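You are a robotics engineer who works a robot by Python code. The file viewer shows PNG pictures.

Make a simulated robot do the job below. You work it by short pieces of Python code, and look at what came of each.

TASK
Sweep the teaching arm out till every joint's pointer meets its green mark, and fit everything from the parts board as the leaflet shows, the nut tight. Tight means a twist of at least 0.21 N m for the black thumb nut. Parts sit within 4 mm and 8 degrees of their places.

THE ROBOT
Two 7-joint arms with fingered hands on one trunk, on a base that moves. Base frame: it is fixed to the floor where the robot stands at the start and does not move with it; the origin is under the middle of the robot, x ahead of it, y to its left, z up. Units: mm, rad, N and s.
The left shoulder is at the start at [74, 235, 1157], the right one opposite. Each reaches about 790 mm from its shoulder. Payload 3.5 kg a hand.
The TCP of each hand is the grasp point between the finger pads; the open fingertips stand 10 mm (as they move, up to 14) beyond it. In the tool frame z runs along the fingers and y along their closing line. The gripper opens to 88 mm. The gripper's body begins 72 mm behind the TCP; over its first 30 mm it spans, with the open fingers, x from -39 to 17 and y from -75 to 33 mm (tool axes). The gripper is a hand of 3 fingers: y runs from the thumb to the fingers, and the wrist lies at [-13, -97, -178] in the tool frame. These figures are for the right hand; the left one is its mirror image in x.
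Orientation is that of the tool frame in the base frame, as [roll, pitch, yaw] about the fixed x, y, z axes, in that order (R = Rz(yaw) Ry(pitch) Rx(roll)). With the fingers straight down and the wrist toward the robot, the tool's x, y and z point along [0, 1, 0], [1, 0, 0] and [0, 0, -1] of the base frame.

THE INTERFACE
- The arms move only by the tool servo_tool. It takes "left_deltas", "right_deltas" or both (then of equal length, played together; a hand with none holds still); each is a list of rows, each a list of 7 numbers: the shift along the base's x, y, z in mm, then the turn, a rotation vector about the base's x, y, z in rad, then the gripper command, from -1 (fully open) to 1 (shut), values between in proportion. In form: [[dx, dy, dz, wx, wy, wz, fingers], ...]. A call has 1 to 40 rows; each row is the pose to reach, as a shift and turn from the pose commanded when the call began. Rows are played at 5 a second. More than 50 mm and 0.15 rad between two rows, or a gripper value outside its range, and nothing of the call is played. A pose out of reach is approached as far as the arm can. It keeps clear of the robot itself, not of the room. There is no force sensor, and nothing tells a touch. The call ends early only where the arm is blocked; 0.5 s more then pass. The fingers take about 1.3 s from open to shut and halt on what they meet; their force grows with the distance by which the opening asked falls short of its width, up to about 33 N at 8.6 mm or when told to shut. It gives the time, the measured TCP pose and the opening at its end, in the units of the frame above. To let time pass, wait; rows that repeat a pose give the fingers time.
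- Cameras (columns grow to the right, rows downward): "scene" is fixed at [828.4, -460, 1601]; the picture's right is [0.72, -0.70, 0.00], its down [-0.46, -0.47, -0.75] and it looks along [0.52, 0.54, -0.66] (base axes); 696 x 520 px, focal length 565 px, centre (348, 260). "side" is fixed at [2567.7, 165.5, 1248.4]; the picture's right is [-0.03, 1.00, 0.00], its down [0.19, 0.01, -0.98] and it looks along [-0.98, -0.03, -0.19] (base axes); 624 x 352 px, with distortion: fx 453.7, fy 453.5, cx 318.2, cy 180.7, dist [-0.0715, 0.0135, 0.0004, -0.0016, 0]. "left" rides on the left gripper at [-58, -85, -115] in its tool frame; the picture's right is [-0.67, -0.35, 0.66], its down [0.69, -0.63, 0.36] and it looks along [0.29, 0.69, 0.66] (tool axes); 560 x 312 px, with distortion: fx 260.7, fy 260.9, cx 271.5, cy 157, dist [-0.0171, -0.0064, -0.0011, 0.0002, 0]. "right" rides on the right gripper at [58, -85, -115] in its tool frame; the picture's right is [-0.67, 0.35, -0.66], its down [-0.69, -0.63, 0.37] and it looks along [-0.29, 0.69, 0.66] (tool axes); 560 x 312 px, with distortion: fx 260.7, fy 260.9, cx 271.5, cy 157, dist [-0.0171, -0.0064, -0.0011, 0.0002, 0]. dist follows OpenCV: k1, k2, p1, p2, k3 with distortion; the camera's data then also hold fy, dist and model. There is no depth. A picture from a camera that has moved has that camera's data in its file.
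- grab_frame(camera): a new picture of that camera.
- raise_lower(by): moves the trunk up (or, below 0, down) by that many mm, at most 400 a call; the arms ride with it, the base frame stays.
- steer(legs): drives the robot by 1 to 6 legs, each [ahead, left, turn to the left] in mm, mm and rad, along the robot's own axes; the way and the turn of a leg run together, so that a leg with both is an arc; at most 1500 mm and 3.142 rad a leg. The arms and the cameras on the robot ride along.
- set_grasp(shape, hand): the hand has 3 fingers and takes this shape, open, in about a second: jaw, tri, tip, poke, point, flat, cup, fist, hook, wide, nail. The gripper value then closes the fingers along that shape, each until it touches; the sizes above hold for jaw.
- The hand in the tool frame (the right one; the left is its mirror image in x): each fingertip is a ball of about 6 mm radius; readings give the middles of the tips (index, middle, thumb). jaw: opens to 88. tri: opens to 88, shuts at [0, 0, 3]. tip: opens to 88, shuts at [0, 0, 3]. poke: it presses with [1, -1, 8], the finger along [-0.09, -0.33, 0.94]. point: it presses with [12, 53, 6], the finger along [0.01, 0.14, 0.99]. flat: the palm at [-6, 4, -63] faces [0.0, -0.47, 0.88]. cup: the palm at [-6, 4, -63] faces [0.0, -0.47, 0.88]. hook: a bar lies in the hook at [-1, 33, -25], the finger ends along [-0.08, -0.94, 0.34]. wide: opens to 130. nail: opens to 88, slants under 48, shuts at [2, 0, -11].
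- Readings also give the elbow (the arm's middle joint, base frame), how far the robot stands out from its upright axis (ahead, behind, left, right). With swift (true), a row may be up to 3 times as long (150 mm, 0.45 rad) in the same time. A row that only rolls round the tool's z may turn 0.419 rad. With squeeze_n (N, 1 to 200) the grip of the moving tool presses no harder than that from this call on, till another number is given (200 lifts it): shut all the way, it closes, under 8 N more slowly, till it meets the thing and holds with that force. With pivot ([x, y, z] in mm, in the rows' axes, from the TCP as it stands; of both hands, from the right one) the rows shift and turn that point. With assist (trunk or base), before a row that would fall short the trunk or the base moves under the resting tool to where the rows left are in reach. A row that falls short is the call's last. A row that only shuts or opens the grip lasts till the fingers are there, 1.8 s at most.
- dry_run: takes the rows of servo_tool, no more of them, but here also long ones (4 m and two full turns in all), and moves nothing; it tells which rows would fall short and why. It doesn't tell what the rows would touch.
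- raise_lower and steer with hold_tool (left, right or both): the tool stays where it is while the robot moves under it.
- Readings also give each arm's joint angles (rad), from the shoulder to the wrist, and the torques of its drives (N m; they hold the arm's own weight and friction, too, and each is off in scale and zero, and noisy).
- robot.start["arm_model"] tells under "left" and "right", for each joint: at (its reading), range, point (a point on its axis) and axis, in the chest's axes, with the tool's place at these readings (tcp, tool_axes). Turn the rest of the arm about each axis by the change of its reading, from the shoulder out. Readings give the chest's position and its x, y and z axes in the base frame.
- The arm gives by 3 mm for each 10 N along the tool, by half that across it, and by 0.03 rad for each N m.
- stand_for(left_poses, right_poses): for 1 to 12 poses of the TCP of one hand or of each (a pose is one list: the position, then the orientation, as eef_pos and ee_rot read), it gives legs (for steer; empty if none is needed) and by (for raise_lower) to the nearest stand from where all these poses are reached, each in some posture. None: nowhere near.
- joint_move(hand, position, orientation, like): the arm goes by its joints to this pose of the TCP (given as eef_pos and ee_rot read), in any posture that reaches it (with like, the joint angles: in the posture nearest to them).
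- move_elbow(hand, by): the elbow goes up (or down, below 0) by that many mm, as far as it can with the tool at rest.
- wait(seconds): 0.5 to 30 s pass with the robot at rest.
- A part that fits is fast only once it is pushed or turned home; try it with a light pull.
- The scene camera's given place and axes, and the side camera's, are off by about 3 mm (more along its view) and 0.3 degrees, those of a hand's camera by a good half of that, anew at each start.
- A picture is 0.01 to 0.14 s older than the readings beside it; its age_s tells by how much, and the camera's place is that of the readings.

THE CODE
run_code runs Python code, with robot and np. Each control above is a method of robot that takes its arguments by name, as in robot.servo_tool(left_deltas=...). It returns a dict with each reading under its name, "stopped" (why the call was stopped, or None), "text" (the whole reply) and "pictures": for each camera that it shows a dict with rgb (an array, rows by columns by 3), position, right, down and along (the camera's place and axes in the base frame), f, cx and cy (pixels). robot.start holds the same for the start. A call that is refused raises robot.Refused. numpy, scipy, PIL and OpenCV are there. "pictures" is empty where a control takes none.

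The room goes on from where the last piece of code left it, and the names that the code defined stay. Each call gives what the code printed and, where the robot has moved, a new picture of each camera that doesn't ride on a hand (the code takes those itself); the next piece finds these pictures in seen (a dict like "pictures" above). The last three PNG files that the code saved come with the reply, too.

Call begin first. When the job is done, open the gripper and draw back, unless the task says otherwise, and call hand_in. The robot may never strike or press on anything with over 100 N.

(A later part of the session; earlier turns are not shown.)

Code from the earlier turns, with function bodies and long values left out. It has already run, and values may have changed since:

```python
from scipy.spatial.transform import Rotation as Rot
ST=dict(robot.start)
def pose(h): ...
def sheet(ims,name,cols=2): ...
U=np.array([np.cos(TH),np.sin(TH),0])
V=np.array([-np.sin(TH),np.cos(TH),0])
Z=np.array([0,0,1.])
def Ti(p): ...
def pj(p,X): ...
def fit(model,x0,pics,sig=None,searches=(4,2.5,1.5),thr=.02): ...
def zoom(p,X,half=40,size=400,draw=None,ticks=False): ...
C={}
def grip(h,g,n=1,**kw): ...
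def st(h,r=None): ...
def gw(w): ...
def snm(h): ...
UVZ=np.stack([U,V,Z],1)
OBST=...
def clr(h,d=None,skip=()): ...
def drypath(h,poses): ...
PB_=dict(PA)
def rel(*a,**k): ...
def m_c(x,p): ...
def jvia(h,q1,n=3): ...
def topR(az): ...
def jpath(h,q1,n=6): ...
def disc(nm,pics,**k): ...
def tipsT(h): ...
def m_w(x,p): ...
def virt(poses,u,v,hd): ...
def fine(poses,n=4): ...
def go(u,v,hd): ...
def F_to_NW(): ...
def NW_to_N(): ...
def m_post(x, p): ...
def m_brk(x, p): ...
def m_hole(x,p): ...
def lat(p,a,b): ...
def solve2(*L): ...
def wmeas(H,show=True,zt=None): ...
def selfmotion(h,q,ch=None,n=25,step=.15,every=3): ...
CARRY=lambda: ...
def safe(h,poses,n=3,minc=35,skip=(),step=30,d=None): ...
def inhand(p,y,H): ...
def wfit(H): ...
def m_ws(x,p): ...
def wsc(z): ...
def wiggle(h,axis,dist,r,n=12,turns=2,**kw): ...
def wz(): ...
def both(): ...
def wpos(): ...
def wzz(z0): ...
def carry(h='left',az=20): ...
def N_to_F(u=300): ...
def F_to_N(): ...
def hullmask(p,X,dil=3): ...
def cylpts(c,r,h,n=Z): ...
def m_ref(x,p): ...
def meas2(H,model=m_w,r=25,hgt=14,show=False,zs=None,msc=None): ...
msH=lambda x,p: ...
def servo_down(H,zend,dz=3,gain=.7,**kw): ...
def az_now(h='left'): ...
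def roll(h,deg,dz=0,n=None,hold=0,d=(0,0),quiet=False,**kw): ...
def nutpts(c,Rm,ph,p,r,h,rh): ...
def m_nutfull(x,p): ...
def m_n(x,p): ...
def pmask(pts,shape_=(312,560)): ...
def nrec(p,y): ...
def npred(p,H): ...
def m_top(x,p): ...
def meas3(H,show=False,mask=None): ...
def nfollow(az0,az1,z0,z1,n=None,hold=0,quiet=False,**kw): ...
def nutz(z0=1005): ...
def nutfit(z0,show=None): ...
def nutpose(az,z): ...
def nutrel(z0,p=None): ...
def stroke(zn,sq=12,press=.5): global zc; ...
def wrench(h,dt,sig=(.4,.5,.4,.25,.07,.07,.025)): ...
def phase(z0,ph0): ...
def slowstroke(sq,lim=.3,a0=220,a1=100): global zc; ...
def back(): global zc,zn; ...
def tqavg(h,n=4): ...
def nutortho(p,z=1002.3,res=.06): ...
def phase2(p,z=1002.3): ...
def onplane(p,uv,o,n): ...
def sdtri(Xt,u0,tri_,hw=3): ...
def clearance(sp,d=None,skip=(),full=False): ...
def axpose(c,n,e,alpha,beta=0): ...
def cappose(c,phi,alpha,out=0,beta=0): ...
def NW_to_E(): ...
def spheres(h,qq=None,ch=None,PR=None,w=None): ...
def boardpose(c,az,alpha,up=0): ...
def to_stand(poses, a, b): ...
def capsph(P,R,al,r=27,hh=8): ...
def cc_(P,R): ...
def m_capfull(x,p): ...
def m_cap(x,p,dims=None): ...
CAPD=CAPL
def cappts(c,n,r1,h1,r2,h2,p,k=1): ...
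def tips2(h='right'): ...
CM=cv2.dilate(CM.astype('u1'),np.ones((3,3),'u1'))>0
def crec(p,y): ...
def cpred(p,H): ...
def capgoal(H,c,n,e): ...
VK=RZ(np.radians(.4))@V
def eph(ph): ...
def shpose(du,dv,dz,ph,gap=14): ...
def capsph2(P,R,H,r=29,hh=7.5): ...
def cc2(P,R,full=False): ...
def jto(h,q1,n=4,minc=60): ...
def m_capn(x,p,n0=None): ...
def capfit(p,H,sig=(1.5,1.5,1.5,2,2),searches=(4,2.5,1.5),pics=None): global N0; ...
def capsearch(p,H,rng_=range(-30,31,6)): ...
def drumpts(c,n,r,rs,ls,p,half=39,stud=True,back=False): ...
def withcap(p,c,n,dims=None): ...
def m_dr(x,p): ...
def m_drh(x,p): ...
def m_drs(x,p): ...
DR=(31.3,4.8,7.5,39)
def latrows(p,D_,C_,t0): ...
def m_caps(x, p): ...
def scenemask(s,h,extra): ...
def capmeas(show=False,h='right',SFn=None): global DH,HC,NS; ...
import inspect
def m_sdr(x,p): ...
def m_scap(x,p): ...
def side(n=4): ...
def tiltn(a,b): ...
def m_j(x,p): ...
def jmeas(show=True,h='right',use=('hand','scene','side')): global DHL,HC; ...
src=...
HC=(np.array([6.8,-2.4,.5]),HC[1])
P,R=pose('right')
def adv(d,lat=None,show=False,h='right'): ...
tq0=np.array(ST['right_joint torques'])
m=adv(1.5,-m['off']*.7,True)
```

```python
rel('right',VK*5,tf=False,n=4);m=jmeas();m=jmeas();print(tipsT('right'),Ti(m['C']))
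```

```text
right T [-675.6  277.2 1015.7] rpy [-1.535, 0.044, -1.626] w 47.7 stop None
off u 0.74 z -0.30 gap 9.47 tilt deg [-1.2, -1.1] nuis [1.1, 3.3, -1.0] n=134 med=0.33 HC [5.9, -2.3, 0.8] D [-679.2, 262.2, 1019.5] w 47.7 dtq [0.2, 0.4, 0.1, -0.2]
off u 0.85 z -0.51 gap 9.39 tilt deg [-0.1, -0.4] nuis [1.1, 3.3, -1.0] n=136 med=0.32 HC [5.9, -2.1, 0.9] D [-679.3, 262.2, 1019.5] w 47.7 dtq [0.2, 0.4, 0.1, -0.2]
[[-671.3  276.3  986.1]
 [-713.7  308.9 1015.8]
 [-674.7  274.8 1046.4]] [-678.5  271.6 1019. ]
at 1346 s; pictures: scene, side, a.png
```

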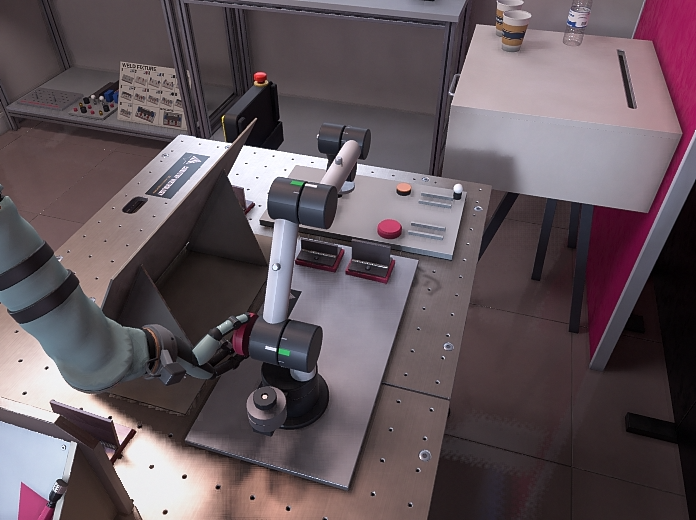

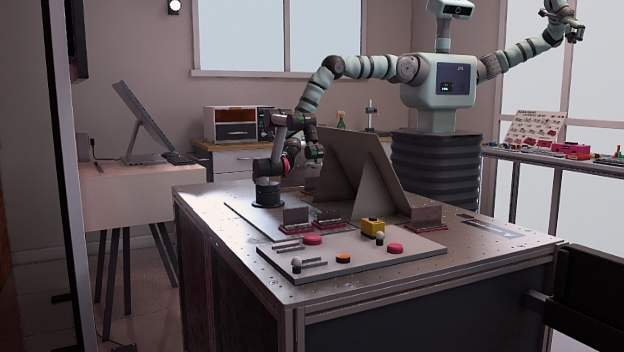

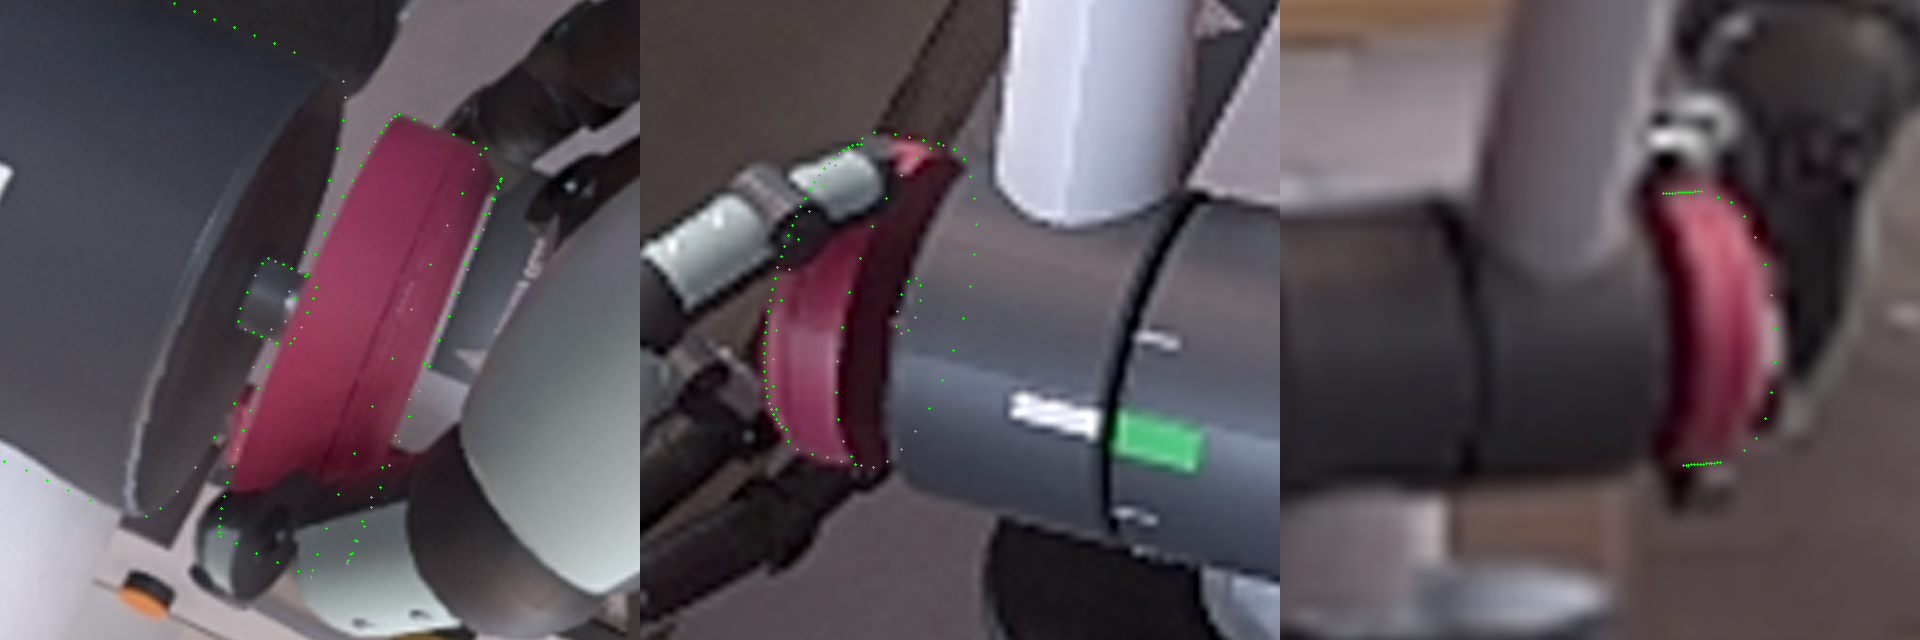

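```python
ids=sorted(C.keys())[-9:];print(ids)
ims=[]
for i in ids:
    q=C[i];print(i,Ti(q['P']))
cpx=pj(m['p'],m['C'])[0];print(cpx)
sel=ids[1:]
sheet([zoom(C[i],cpx,60,480,None,ticks=False) for i in sel],'b.png',4)
```

```text
[270, 271, 272, 273, 274, 275, 276, 277, 278]
270 [-680.2  281.3 1022.4]
271 [-676.8  279.3 1017.5]
272 [-676.8  279.3 1017.5]
273 [-675.9  276.2 1017.5]
274 [-676.1  275.8 1016.2]
275 [-675.9  274.  1015.7]
276 [-675.   271.5 1017.2]
277 [-676.   277.2 1017.1]
278 [-676.   277.2 1017.1]
[246.7 201.5]
at 1346 s; pictures: b.png
```

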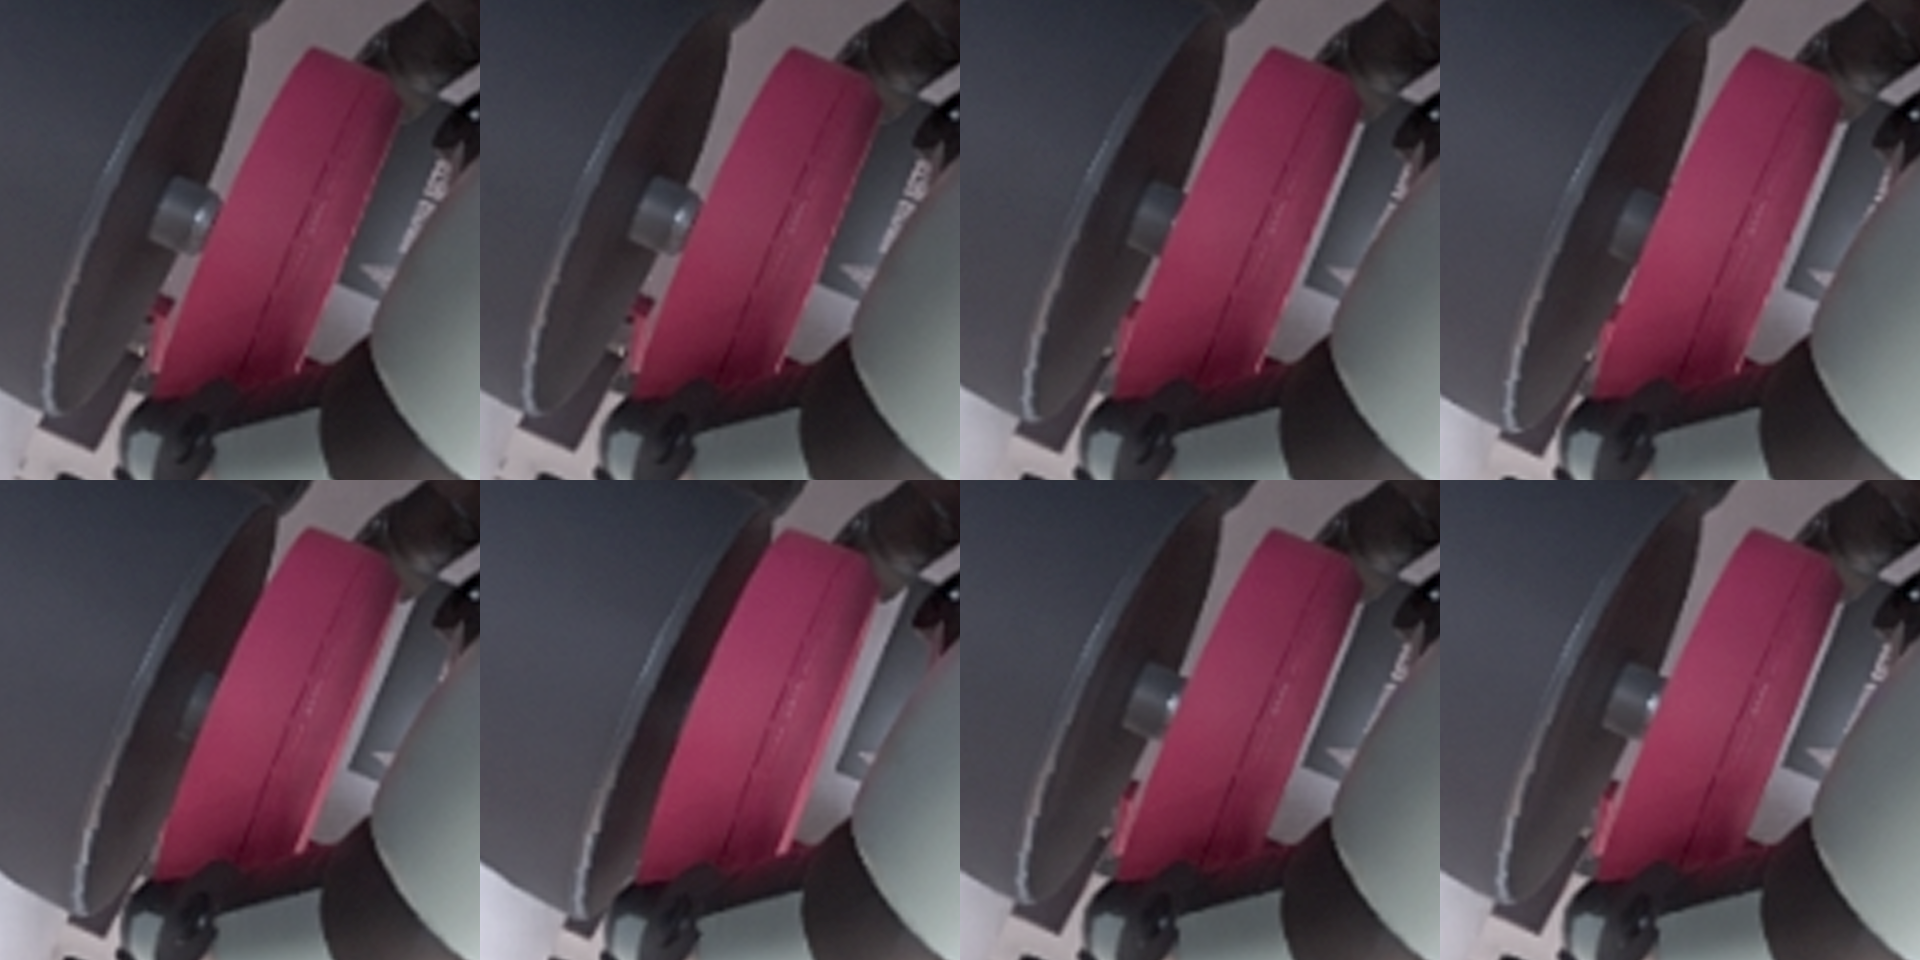

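```python
HC0=(m['p']['R'].T@(m['C']-m['p']['P']),m['p']['R'].T@m['n']);p0=m['p'];Drel=m['D']-p0['position']
rr=Drel/np.linalg.norm(Drel);e_l=np.cross(VK,rr);e_l/=np.linalg.norm(e_l)
def gmeas(show=False,guess=0):
    global Drel
    p=snm('right');p['mask']=CM
    c,n=cpred(p,HC0)
    y=fit(lambda y,p:cappts(c+VK*y[0]+e_l*y[1],n,*CAPD,p),[0,0],[p],sig=[2,2],searches=(2,1.5,1.2));c=c+VK*y[0]+e_l*y[1];i1=fit.info
    q=withcap(p,c,n);D0=p['position']+Drel+VK*guess
    mdl=lambda x,p:drumpts(D0+VK*x[0]+e_l*x[1],VK,DR[0],DR[1],DR[2],p,half=DR[3],stud=False)
    x=fit(mdl,[0,0],[q],sig=[2,2],searches=(2.5,1.5,1.2));D_=D0+VK*x[0]+e_l*x[1];Drel=D_-p['position']
    print('gap %.2f lat %.2f'%((c-D_)@VK,(c-D_)@e_l),'cap shift',y.round(2).tolist(),i1,fit.info,'tcp',Ti(pose('right')[0]),'w',ST['right_grip_width'],'dtq',(np.array(ST['right_joint torques'])-tq0).round(1).tolist())
    return zoom(p,c,70,640,np.r_[cappts(c,n,*CAPD,p)[0],mdl(x,p)[0]])
ims=[gmeas()];print(e_l@UVZ)
for d in (2.5,2.5):
    rel('right',-VK*d,tf=False,n=3,quiet=True);ims.append(gmeas(guess=d))
sheet(ims,'a.png',3)
```

```text
gap 9.72 lat -0.18 cap shift [0.29, -0.06] n=55 med=0.39 n=34 med=0.31 tcp [-675.6  277.2 1015.7] w 47.7 dtq [0.2, 0.4, 0.1, -0.2, -0.0, -0.0, 0.1]
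[-0.5 -0.  -0.9]
gap 8.27 lat -0.07 cap shift [0.31, -0.08] n=57 med=0.48 n=33 med=0.43 tcp [-676.2  275.6 1016.4] w 47.7 dtq [-0.1, 0.3, 0.4, 0.1, 0.0, 0.0, -0.0]
gap 4.22 lat -0.78 cap shift [-0.9, -0.36] n=60 med=0.50 n=24 med=0.38 tcp [-675.1  272.3 1015.7] w 47.7 dtq [-0.7, -0.1, -0.7, 0.7, -0.1, 0.3, 0.0]
at 1348 s; pictures: scene, side, a.png
```

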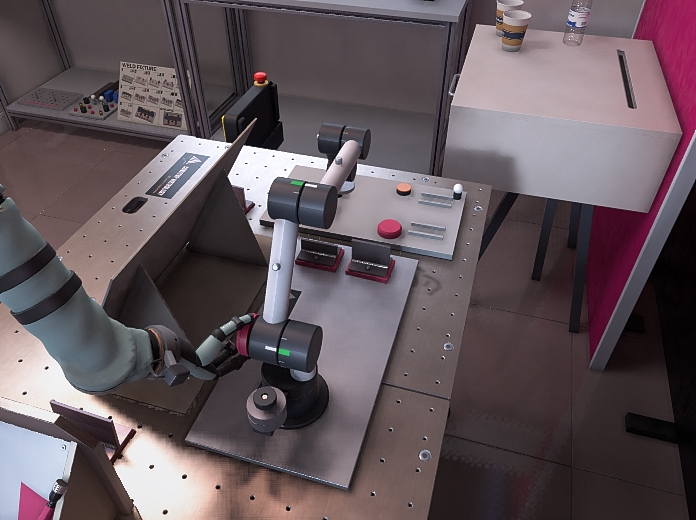

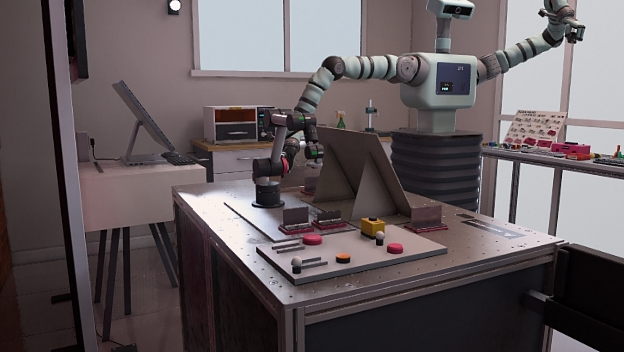

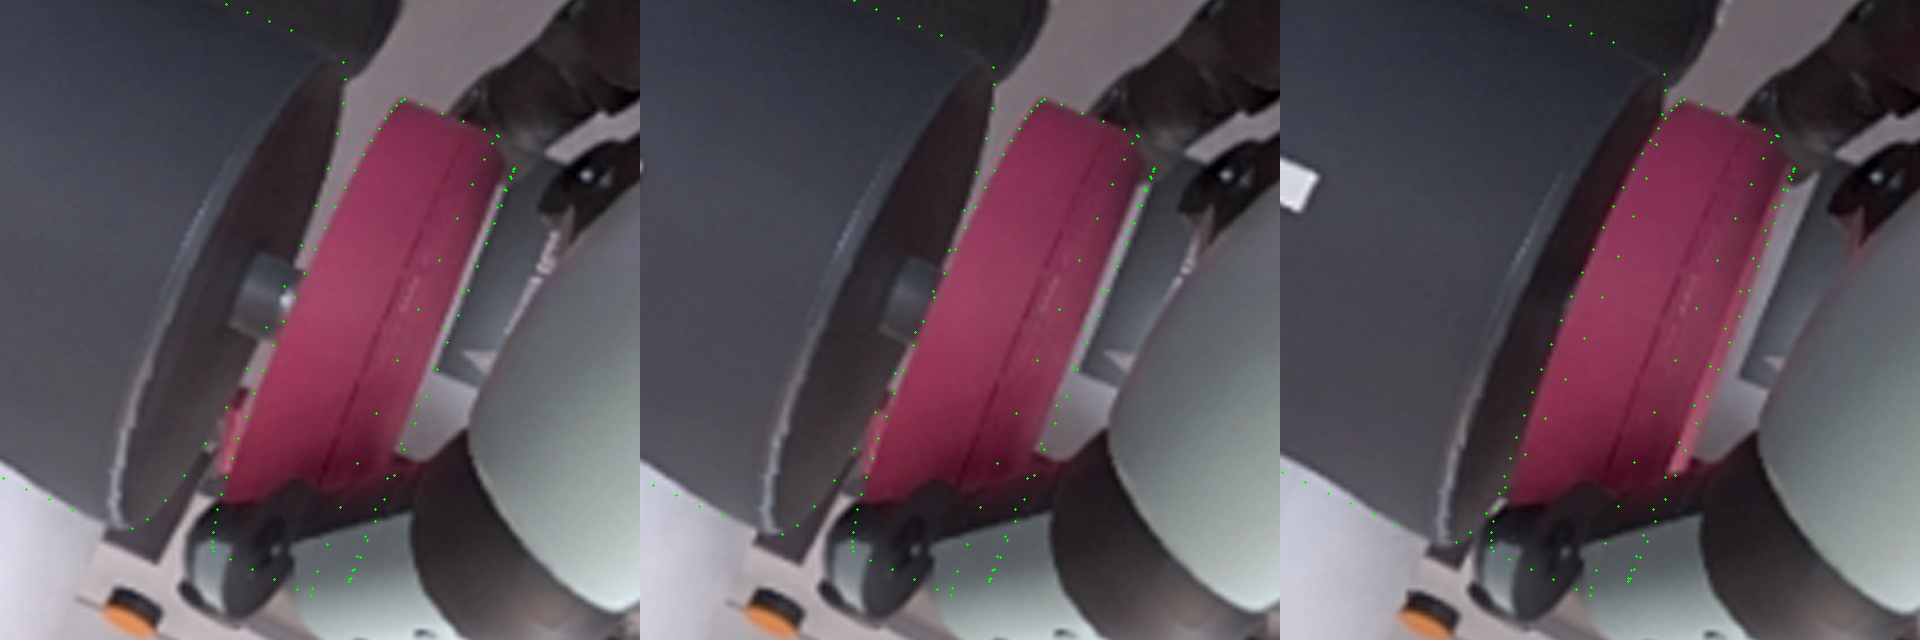

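```python
ims=[]
for d in (2,2,2):
    rel('right',-VK*d,tf=False,n=3,quiet=True);ims.append(gmeas(guess=d*.6))
sheet(ims,'a.png',3)
```

```text
gap 2.93 lat -0.75 cap shift [-0.64, -0.54] n=61 med=0.61 n=24 med=0.47 tcp [-675.8  271.5 1016.1] w 47.1 dtq [-1.0, -0.5, -0.5, -0.2, 0.0, 0.3, 0.1]
gap 1.15 lat -1.39 cap shift [-0.99, -0.68] n=54 med=0.55 n=23 med=0.50 tcp [-675.8  269.  1017.7] w 47.0 dtq [-1.1, 0.8, -1.1, 0.1, 0.2, 0.6, 0.1]
gap 0.39 lat -0.93 cap shift [0.58, -0.58] n=59 med=0.67 n=23 med=0.48 tcp [-675.6  268.1 1015.8] w 47.4 dtq [-0.5, 0.3, -0.3, -0.3, 0.2, 0.5, 0.2]
at 1351 s; pictures: scene, side, a.png
```

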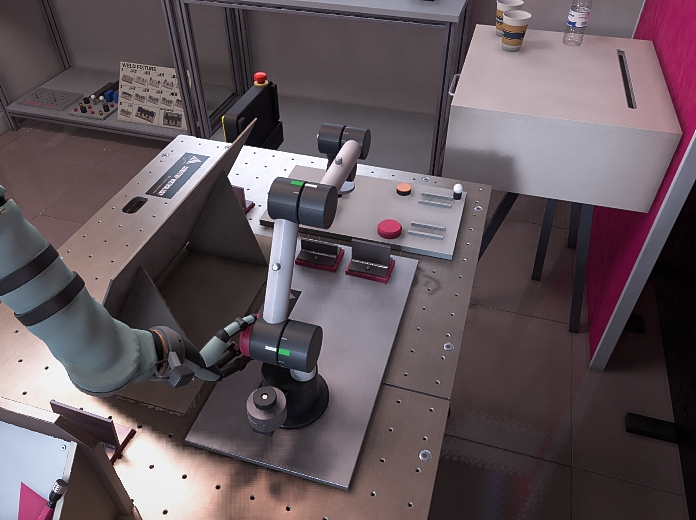

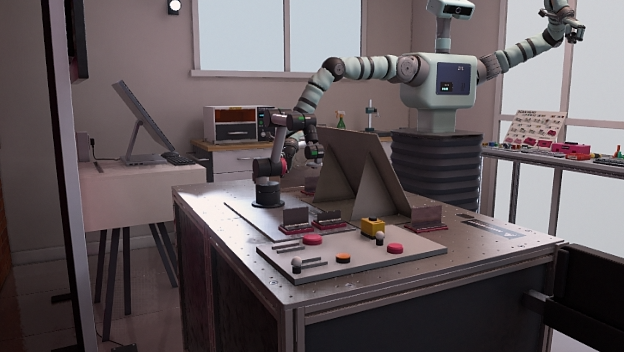

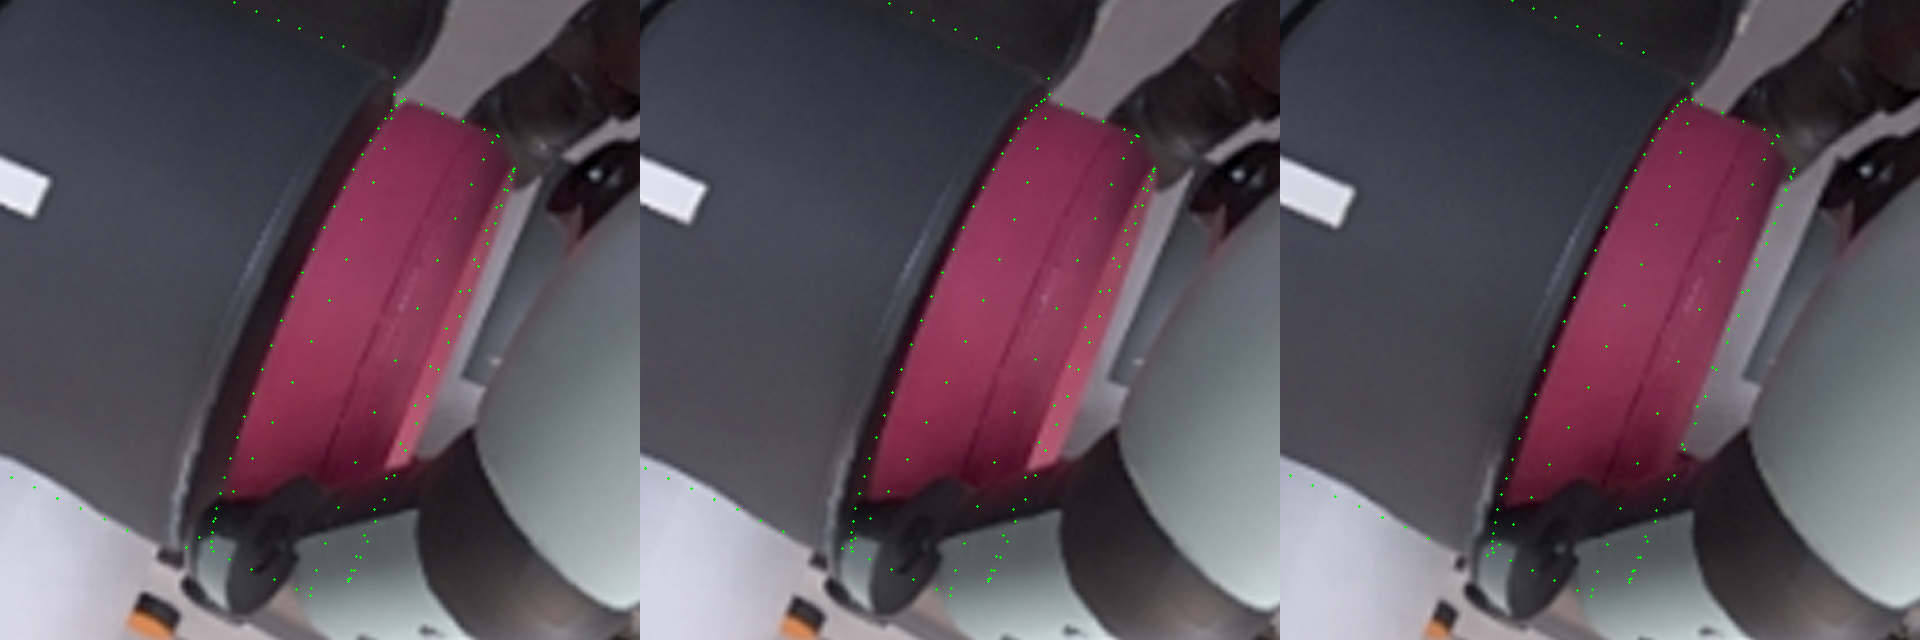

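```python
print(clr('right',PB_,['s1','sh','t1']), ST['right_joint angles'], Ti(ST['right_elbow']), ST['trunk travel left (down, up)'])
ims=[]
for d in (1.5,1.5):
    rel('right',-VK*d,tf=False,n=3,quiet=True);ims.append(gmeas(guess=d*.3))
pp=[C[i] for i in sorted(C)[-3:]]
sheet([zoom(q,cpx,60,640) for q in pp],'a.png',3)
```

```text
(19, 'ped', 'arm') [0.073, 1.642, -1.703, 1.131, -1.168, -0.993, 0.965] [-813.7  532.7 1342.8] [-423.0, 31.0]
gap -0.31 lat -1.81 cap shift [0.4, -1.07] n=58 med=0.67 n=22 med=0.47 tcp [-675.5  267.5 1016. ] w 47.4 dtq [-1.1, 1.1, -0.9, -1.4, 0.4, 0.7, 0.1]
gap -0.38 lat -1.89 cap shift [1.01, -1.02] n=59 med=0.50 n=22 med=0.50 tcp [-675.9  265.9 1016.9] w 47.8 dtq [-0.5, 2.7, -0.8, -2.4, 0.8, 1.0, 0.2]
at 1352 s; pictures: scene, side, a.png
```

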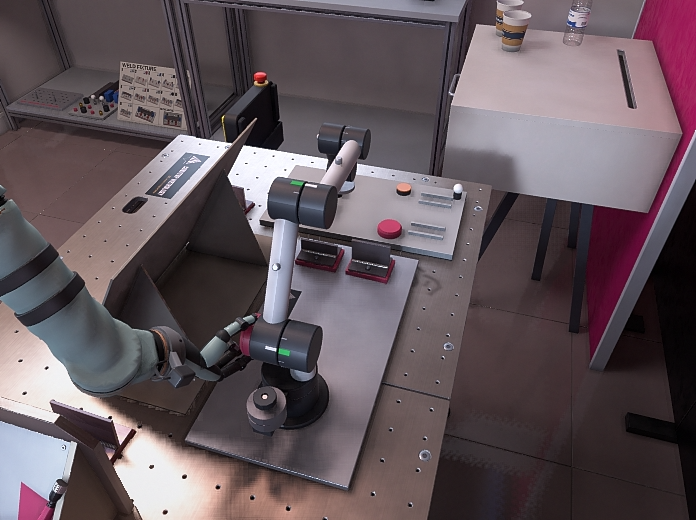

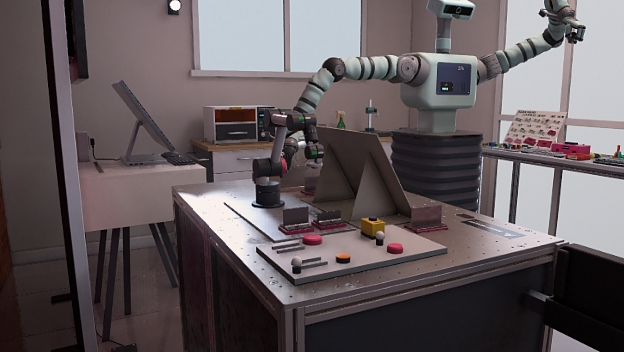

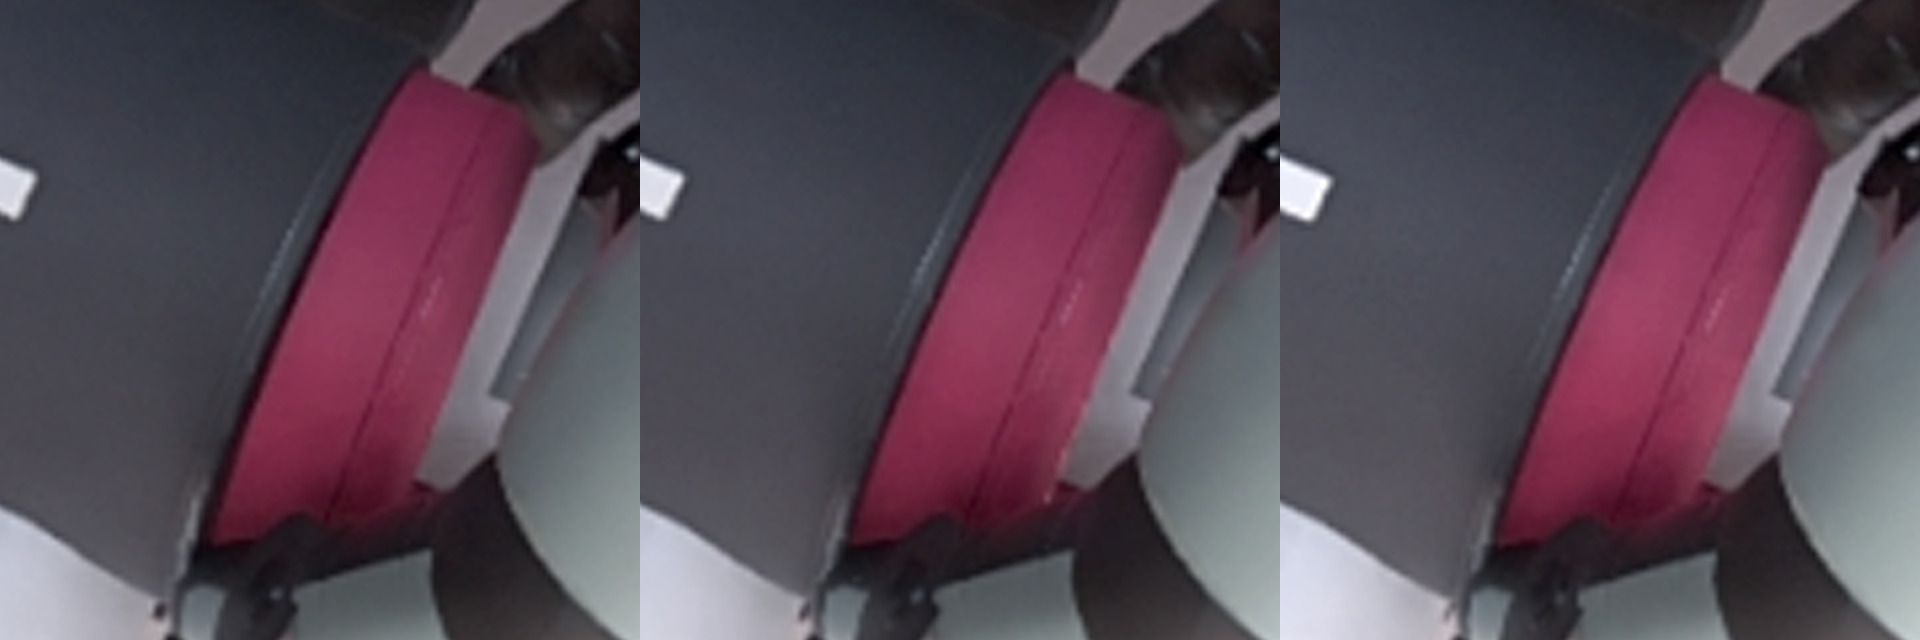

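```python
ims=[]
for d in (2,1,1,1):
    rel('right',VK*d,tf=False,n=2,quiet=True);ims.append(gmeas(guess=-d*.3));print(wrench('right',np.array(ST['right_joint torques'])-tq0)[0])
pp=[C[i] for i in sorted(C)[-3:]]
sheet([zoom(q,cpx,60,640) for q in pp],'a.png',3)
```

```text
gap 0.29 lat -1.56 cap shift [1.05, -0.86] n=58 med=0.30 n=22 med=0.52 tcp [-674.1  265.9 1016.8] w 47.9 dtq [-0.9, 2.2, -1.0, -0.8, 0.6, 0.8, 0.1]
[-1.9 -3.3  0. ]
gap 0.29 lat -1.33 cap shift [0.46, -0.84] n=58 med=0.40 n=23 med=0.47 tcp [-674.9  266.4 1017.7] w 48.1 dtq [-0.4, 1.4, -0.4, -0.8, 0.3, 0.5, 0.1]
[-0.5 -3.9 -0.8]
gap 0.36 lat -1.46 cap shift [0.05, -0.87] n=58 med=0.45 n=24 med=0.30 tcp [-674.7  266.7 1017.6] w 48.0 dtq [-1.2, 0.7, -0.7, 0.1, 0.2, 0.4, 0.1]
[-2.1 -0.1  0.1]
gap 0.36 lat -1.57 cap shift [-0.11, -0.88] n=56 med=0.41 n=22 med=0.36 tcp [-674.8  266.9 1017.6] w 48.4 dtq [-0.6, 0.3, -0.8, 0.7, 0.0, 0.5, 0.1]
[-1.2  0.6 -0.8]
at 1355 s; pictures: scene, side, a.png
```

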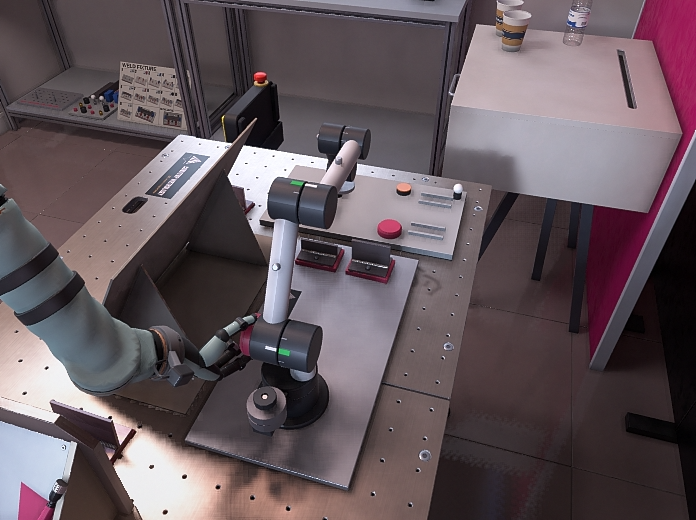

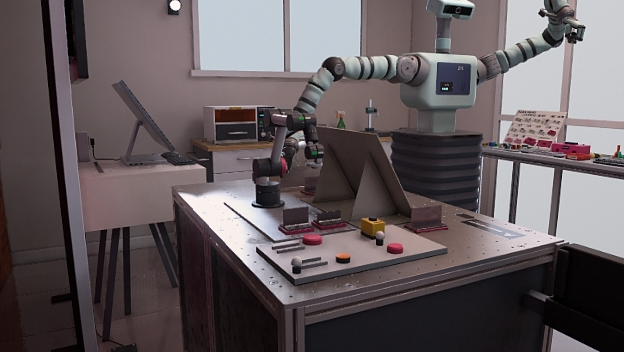

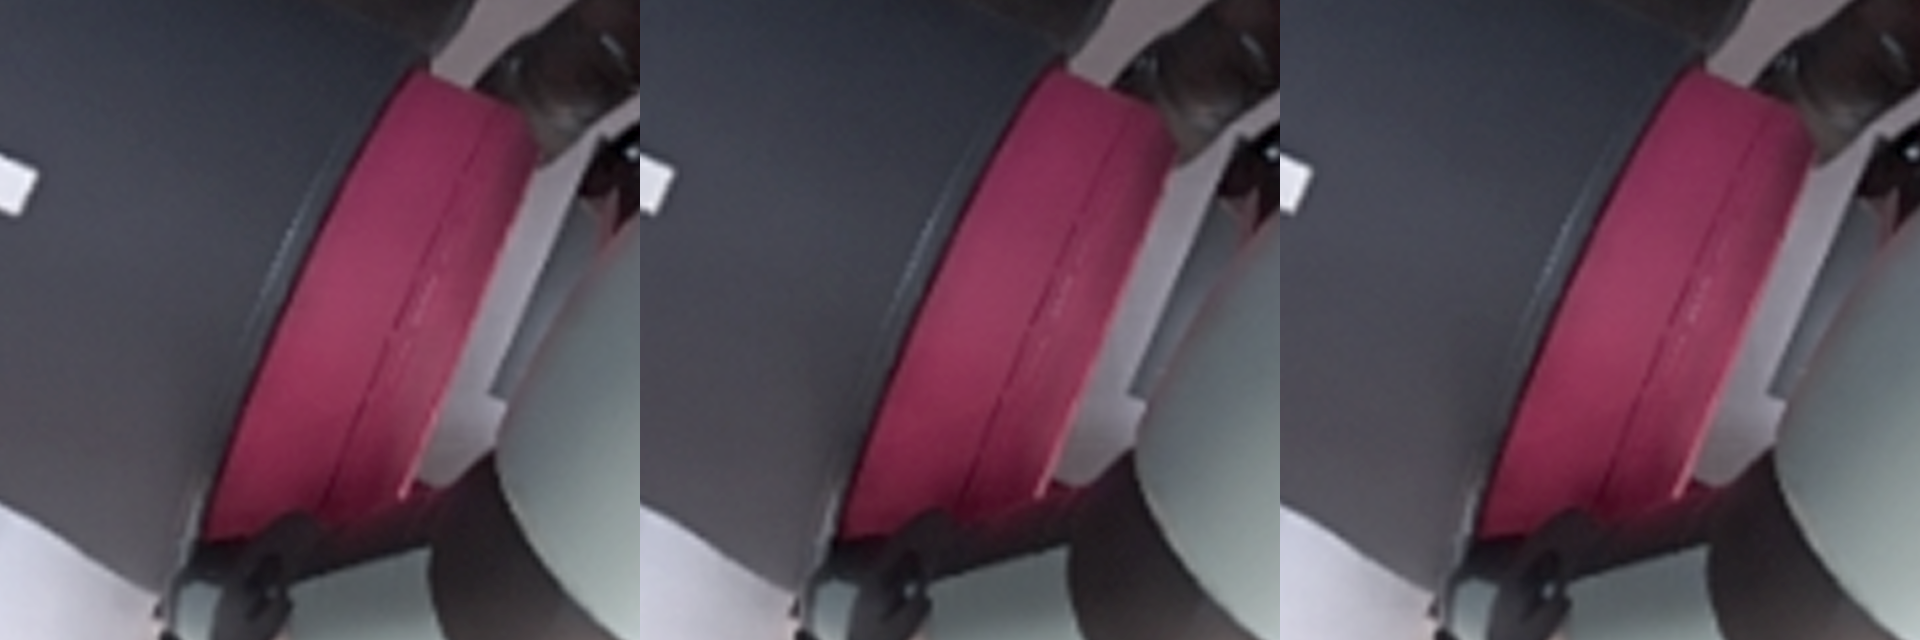

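```python
ims=[]
for d in (1,1):
    rel('right',VK*d,tf=False,n=2,quiet=True);ims.append(gmeas(guess=-d*.3));print(wrench('right',np.array(ST['right_joint torques'])-tq0)[0])
pp=[C[i] for i in sorted(C)[-3:]]
sheet([zoom(q,cpx,60,640) for q in pp],'a.png',3)
```

```text
gap 0.31 lat -1.29 cap shift [-0.78, -0.77] n=58 med=0.54 n=25 med=0.31 tcp [-675.5  269.7 1016.8] w 48.6 dtq [-0.7, -0.8, -0.8, 1.1, -0.2, 0.2, 0.0]
[-1.6  2.3 -0.9]
gap 0.32 lat -1.36 cap shift [-1.11, -0.74] n=57 med=0.59 n=23 med=0.44 tcp [-675.4  270.1 1016.9] w 48.6 dtq [-0.2, -1.2, -0.8, 1.4, -0.4, 0.1, -0.0]
[-0.7  2.7 -1.6]
at 1356 s; pictures: scene, side, a.png
```

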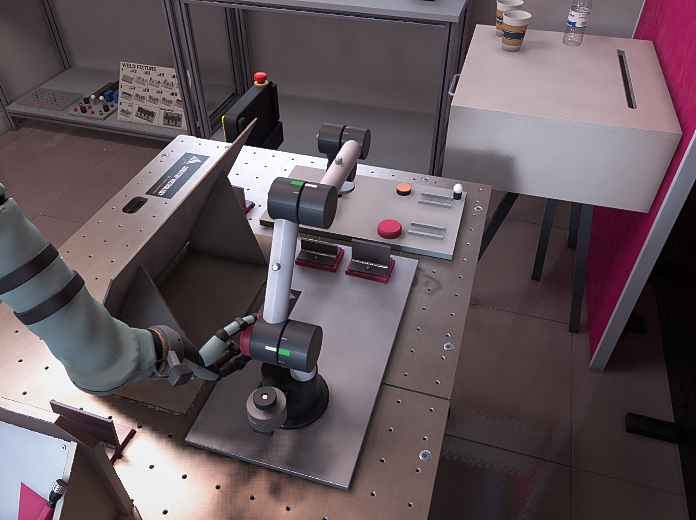

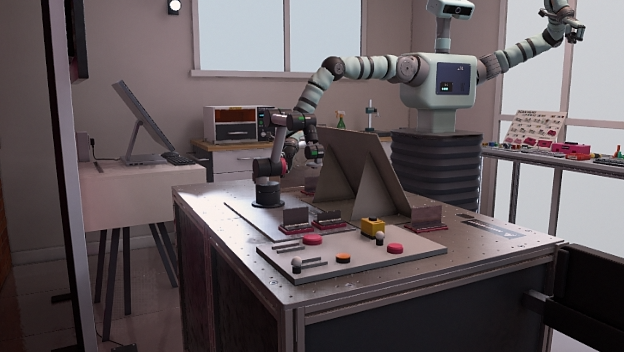

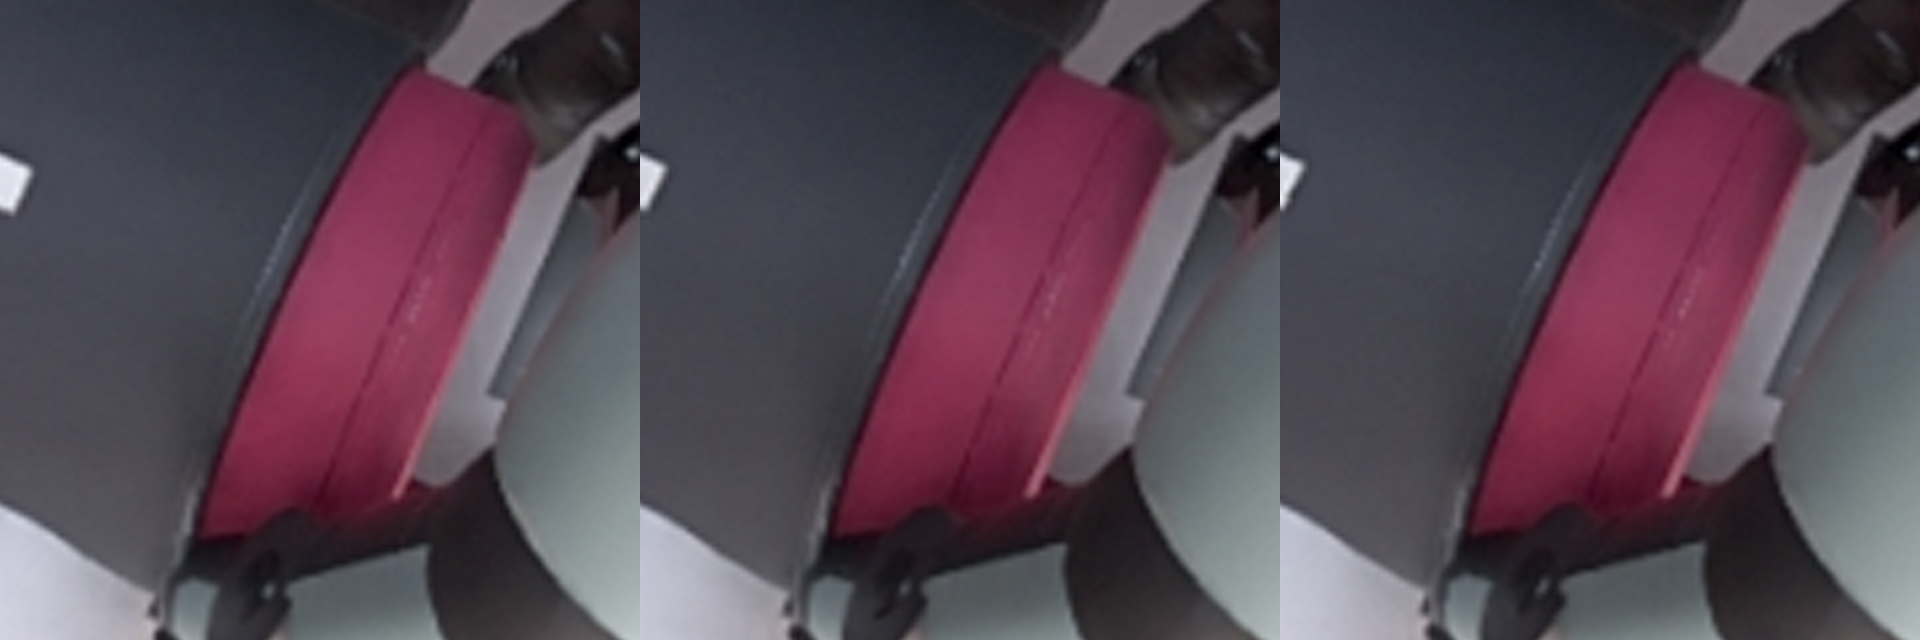

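```python
rel('right',-VK*2,tf=False,n=2,quiet=True)
P,R=pose('right')
for w in (60,66,72): print(w,clearance(spheres('right',PR=(P,R),w=w),PB_,['s1','sh'],True))
grip('right',gw(66),n=4,squeeze_n=200);st('right');print(tipsT('right'))
ims=[zoom(snm('right'),cpx,80,640)]
rel('right',VK*20,tf=False,n=6);ims.append(zoom(snm('right'),cpx,100,640));print(clr('right',PB_,['s1']))
sheet(ims,'a.png',2)
```

```text
60 [(8, 't1', 'tip'), (10, 'base', 'tip'), (22, 'ped', 'wrist'), (36, 'weights', 'finger')]
66 [(7, 'base', 'tip'), (9, 't1', 'tip'), (22, 'ped', 'wrist'), (36, 'weights', 'finger')]
72 [(4, 'base', 'tip'), (10, 't1', 'tip'), (22, 'ped', 'wrist'), (36, 'weights', 'finger')]
right T [-677.6  268.5 1015.2] rpy [-1.535, 0.045, -1.625] w 68.6 stop None
[[-672.4  267.4  975.3]
 [-707.8  295.3 1017.7]
 [-677.3  266.  1054.5]]
right T [-677.1  289.8 1015.6] rpy [-1.536, 0.043, -1.627] w 68.6 stop None
(18, 'ped', 'arm')
at 1360 s; pictures: scene, side, a.png
```

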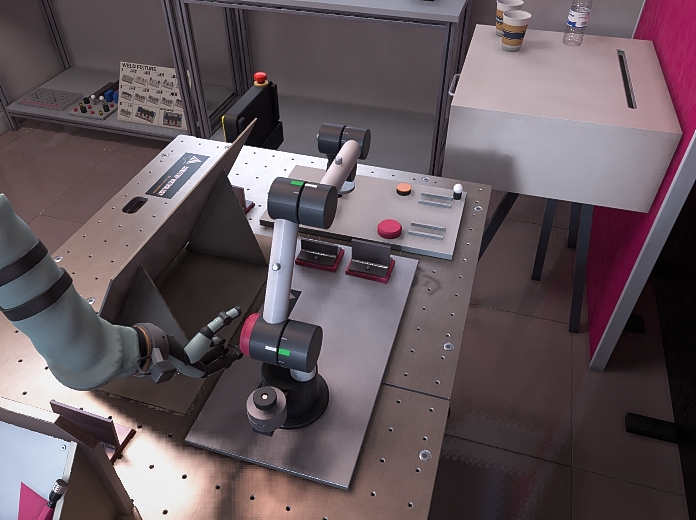

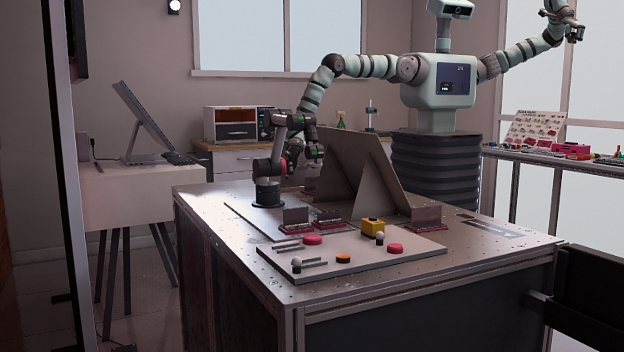

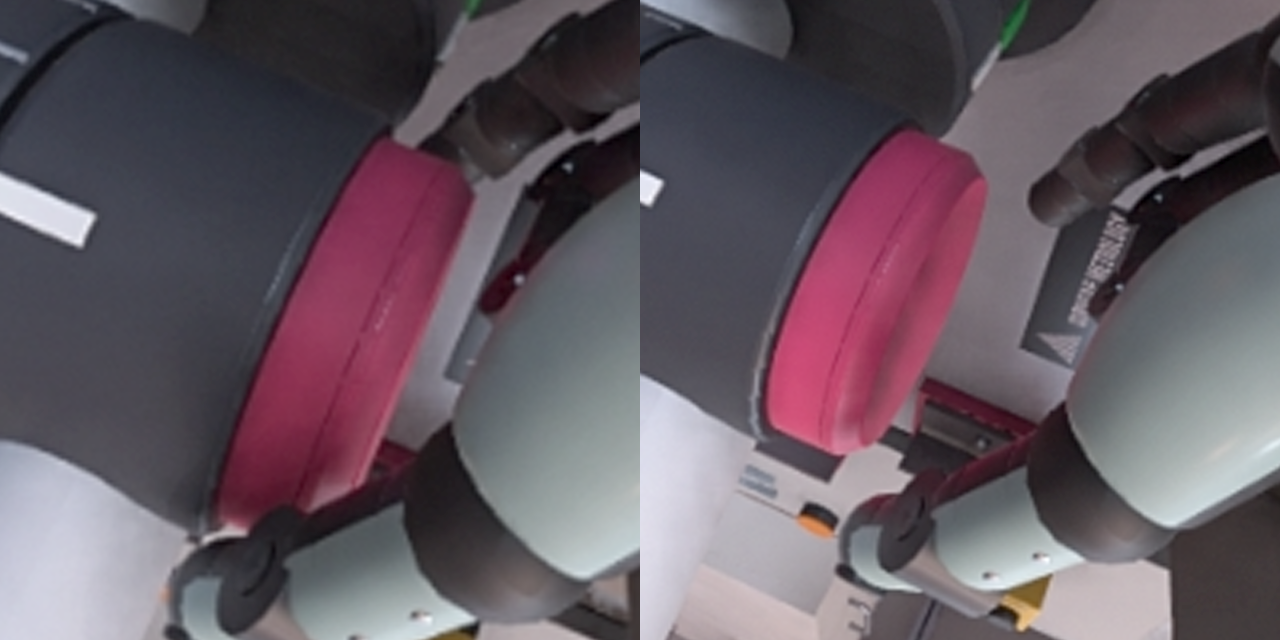

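```python
HC=HC0
OBST['capL']=((-675.6,267,1019),(30,8,30))
P,R=pose('right');print(Ti(P),Ti(shpose(0,2,0,87)[0]),Rot.from_matrix(R@shpose(0,2,0,87)[1].T).as_rotvec()@UVZ)
EXIT=[(P+U*du+V*dv+Z*dz,R) for du,dv,dz in [(-10,0,20),(-22,2,40),(-35,2,60),(-45,0,80),(-60,0,130),(-80,0,200)]]
for Pp,Rp in EXIT: print(Ti(Pp).round(),clearance(spheres('right',PR=(Pp,Rp),w=68),PB_,['s1'],True))
print(drypath('right',EXIT))
print(OBST.keys())
```

```text
[-677.1  289.8 1015.6] [-673.1  280.7 1017.2] [-0. -0.  0.]
[-687.  290. 1036.] [(2, 'capL', 'tip'), (18, 'sh', 'tip'), (21, 'ped', 'wrist'), (25, 'leaflet', 'ring')]
[-699.  292. 1056.] [(4, 'capL', 'tip'), (20, 'sh', 'tip'), (27, 'ped', 'wrist'), (29, 't1', 'tip')]
[-712.  292. 1076.] [(5, 'capL', 'tip'), (21, 'sh', 'tip'), (34, 'ped', 'ring'), (37, 't1', 'tip')]
[-722.  290. 1096.] [(12, 'capL', 'tip'), (30, 'sh', 'tip'), (41, 'ped', 'ring'), (48, 'leaflet', 'body')]
[-737.  290. 1146.] [(55, 'leaflet', 'body'), (58, 'capL', 'tip'), (72, 'sh', 'tip'), (77, 'ped', 'body')]
[-757.  290. 1216.] [(85, 'leaflet', 'finger'), (113, 'ped', 'body'), (122, 'm1', 'tip'), (129, 'capL', 'finger')]
every row is in reach
dict_keys(['table', 'ped', 'deco1', 'deco2', 'board', 'coupT', 'coupS', 'plate', 'lplate', 'weights', 'capM', 'capS', 'lenscap', 'scanner', 'mkA', 'mkB', 'rails1', 'rails2', 'capL'])
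at 1360 s; pictures: scene, side
```

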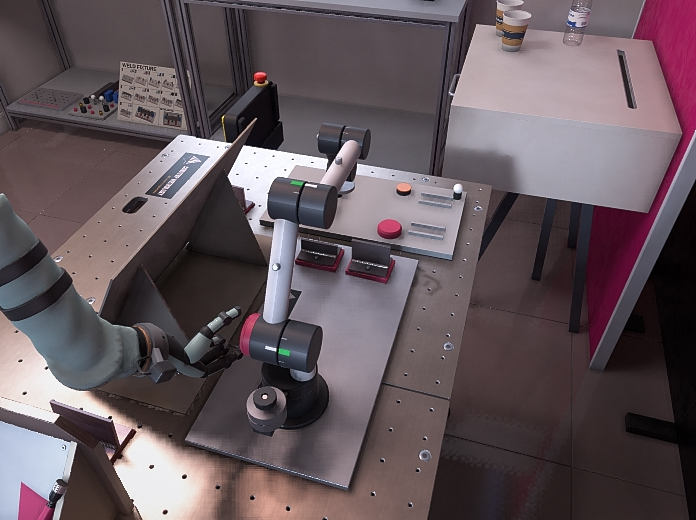

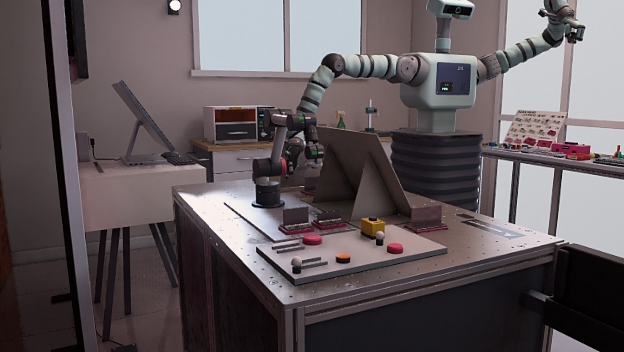

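```python
EXIT=[(P+U*du+V*dv+Z*dz,R) for du,dv,dz in [(-3,7,4),(-12,8,20),(-24,9,40),(-36,9,60),(-46,8,80),(-60,4,130),(-80,0,200)]]
for Pp,Rp in EXIT: print(Ti(Pp).round(),clearance(spheres('right',PR=(Pp,Rp),w=68),PB_,['s1'],True))
safe('right',EXIT,n=1,minc=8,skip=['s1','capL'],step=10)
```

```text
[-680.  297. 1020.] [(11, 'capL', 'tip'), (19, 'ped', 'wrist'), (20, 'leaflet', 'ring'), (26, 'sh', 'tip')]
[-689.  298. 1036.] [(10, 'capL', 'tip'), (19, 'ped', 'wrist'), (24, 'leaflet', 'ring'), (26, 'sh', 'tip')]
[-701.  299. 1056.] [(11, 'capL', 'tip'), (26, 'ped', 'wrist'), (27, 'sh', 'tip'), (34, 'leaflet', 'ring')]
[-713.  299. 1076.] [(12, 'capL', 'tip'), (28, 'sh', 'tip'), (34, 'ped', 'ring'), (40, 'leaflet', 'wrist')]
[-723.  298. 1096.] [(17, 'capL', 'tip'), (36, 'sh', 'tip'), (40, 'ped', 'ring'), (44, 'leaflet', 'body')]
[-737.  294. 1146.] [(52, 'leaflet', 'body'), (59, 'capL', 'tip'), (73, 'sh', 'tip'), (77, 'ped', 'body')]
[-757.  290. 1216.] [(85, 'leaflet', 'finger'), (113, 'ped', 'body'), (122, 'm1', 'tip'), (129, 'capL', 'finger')]
   [-680.0, 296.0, 1021.0] (17, 'ped', 'arm') elb [-817.0, 536.0, 1368.0] mg 0.85
   [-689.0, 298.0, 1035.0] (17, 'ped', 'arm') elb [-819.0, 539.0, 1381.0] mg 0.80
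   [-700.0, 299.0, 1056.0] (25, 'ped', 'arm') elb [-822.0, 542.0, 1398.0] mg 0.74
   [-714.0, 298.0, 1075.0] (30, 'ped', 'ring') elb [-821.0, 543.0, 1416.0] mg 0.69
   [-724.0, 298.0, 1096.0] (40, 'ped', 'ring') elb [-822.0, 544.0, 1431.0] mg 0.63
   [-737.0, 294.0, 1145.0] (55, 'leaflet', 'body') elb [-820.0, 560.0, 1470.0] mg 0.50
   [-757.0, 291.0, 1216.0] (87, 'leaflet', 'knuckle') elb [-822.0, 580.0, 1511.0] mg 0.35
[-0.033, 2.215, -1.836, 1.58, -1.211, -1.286, 1.215]
at 1368 s; pictures: scene, side
```

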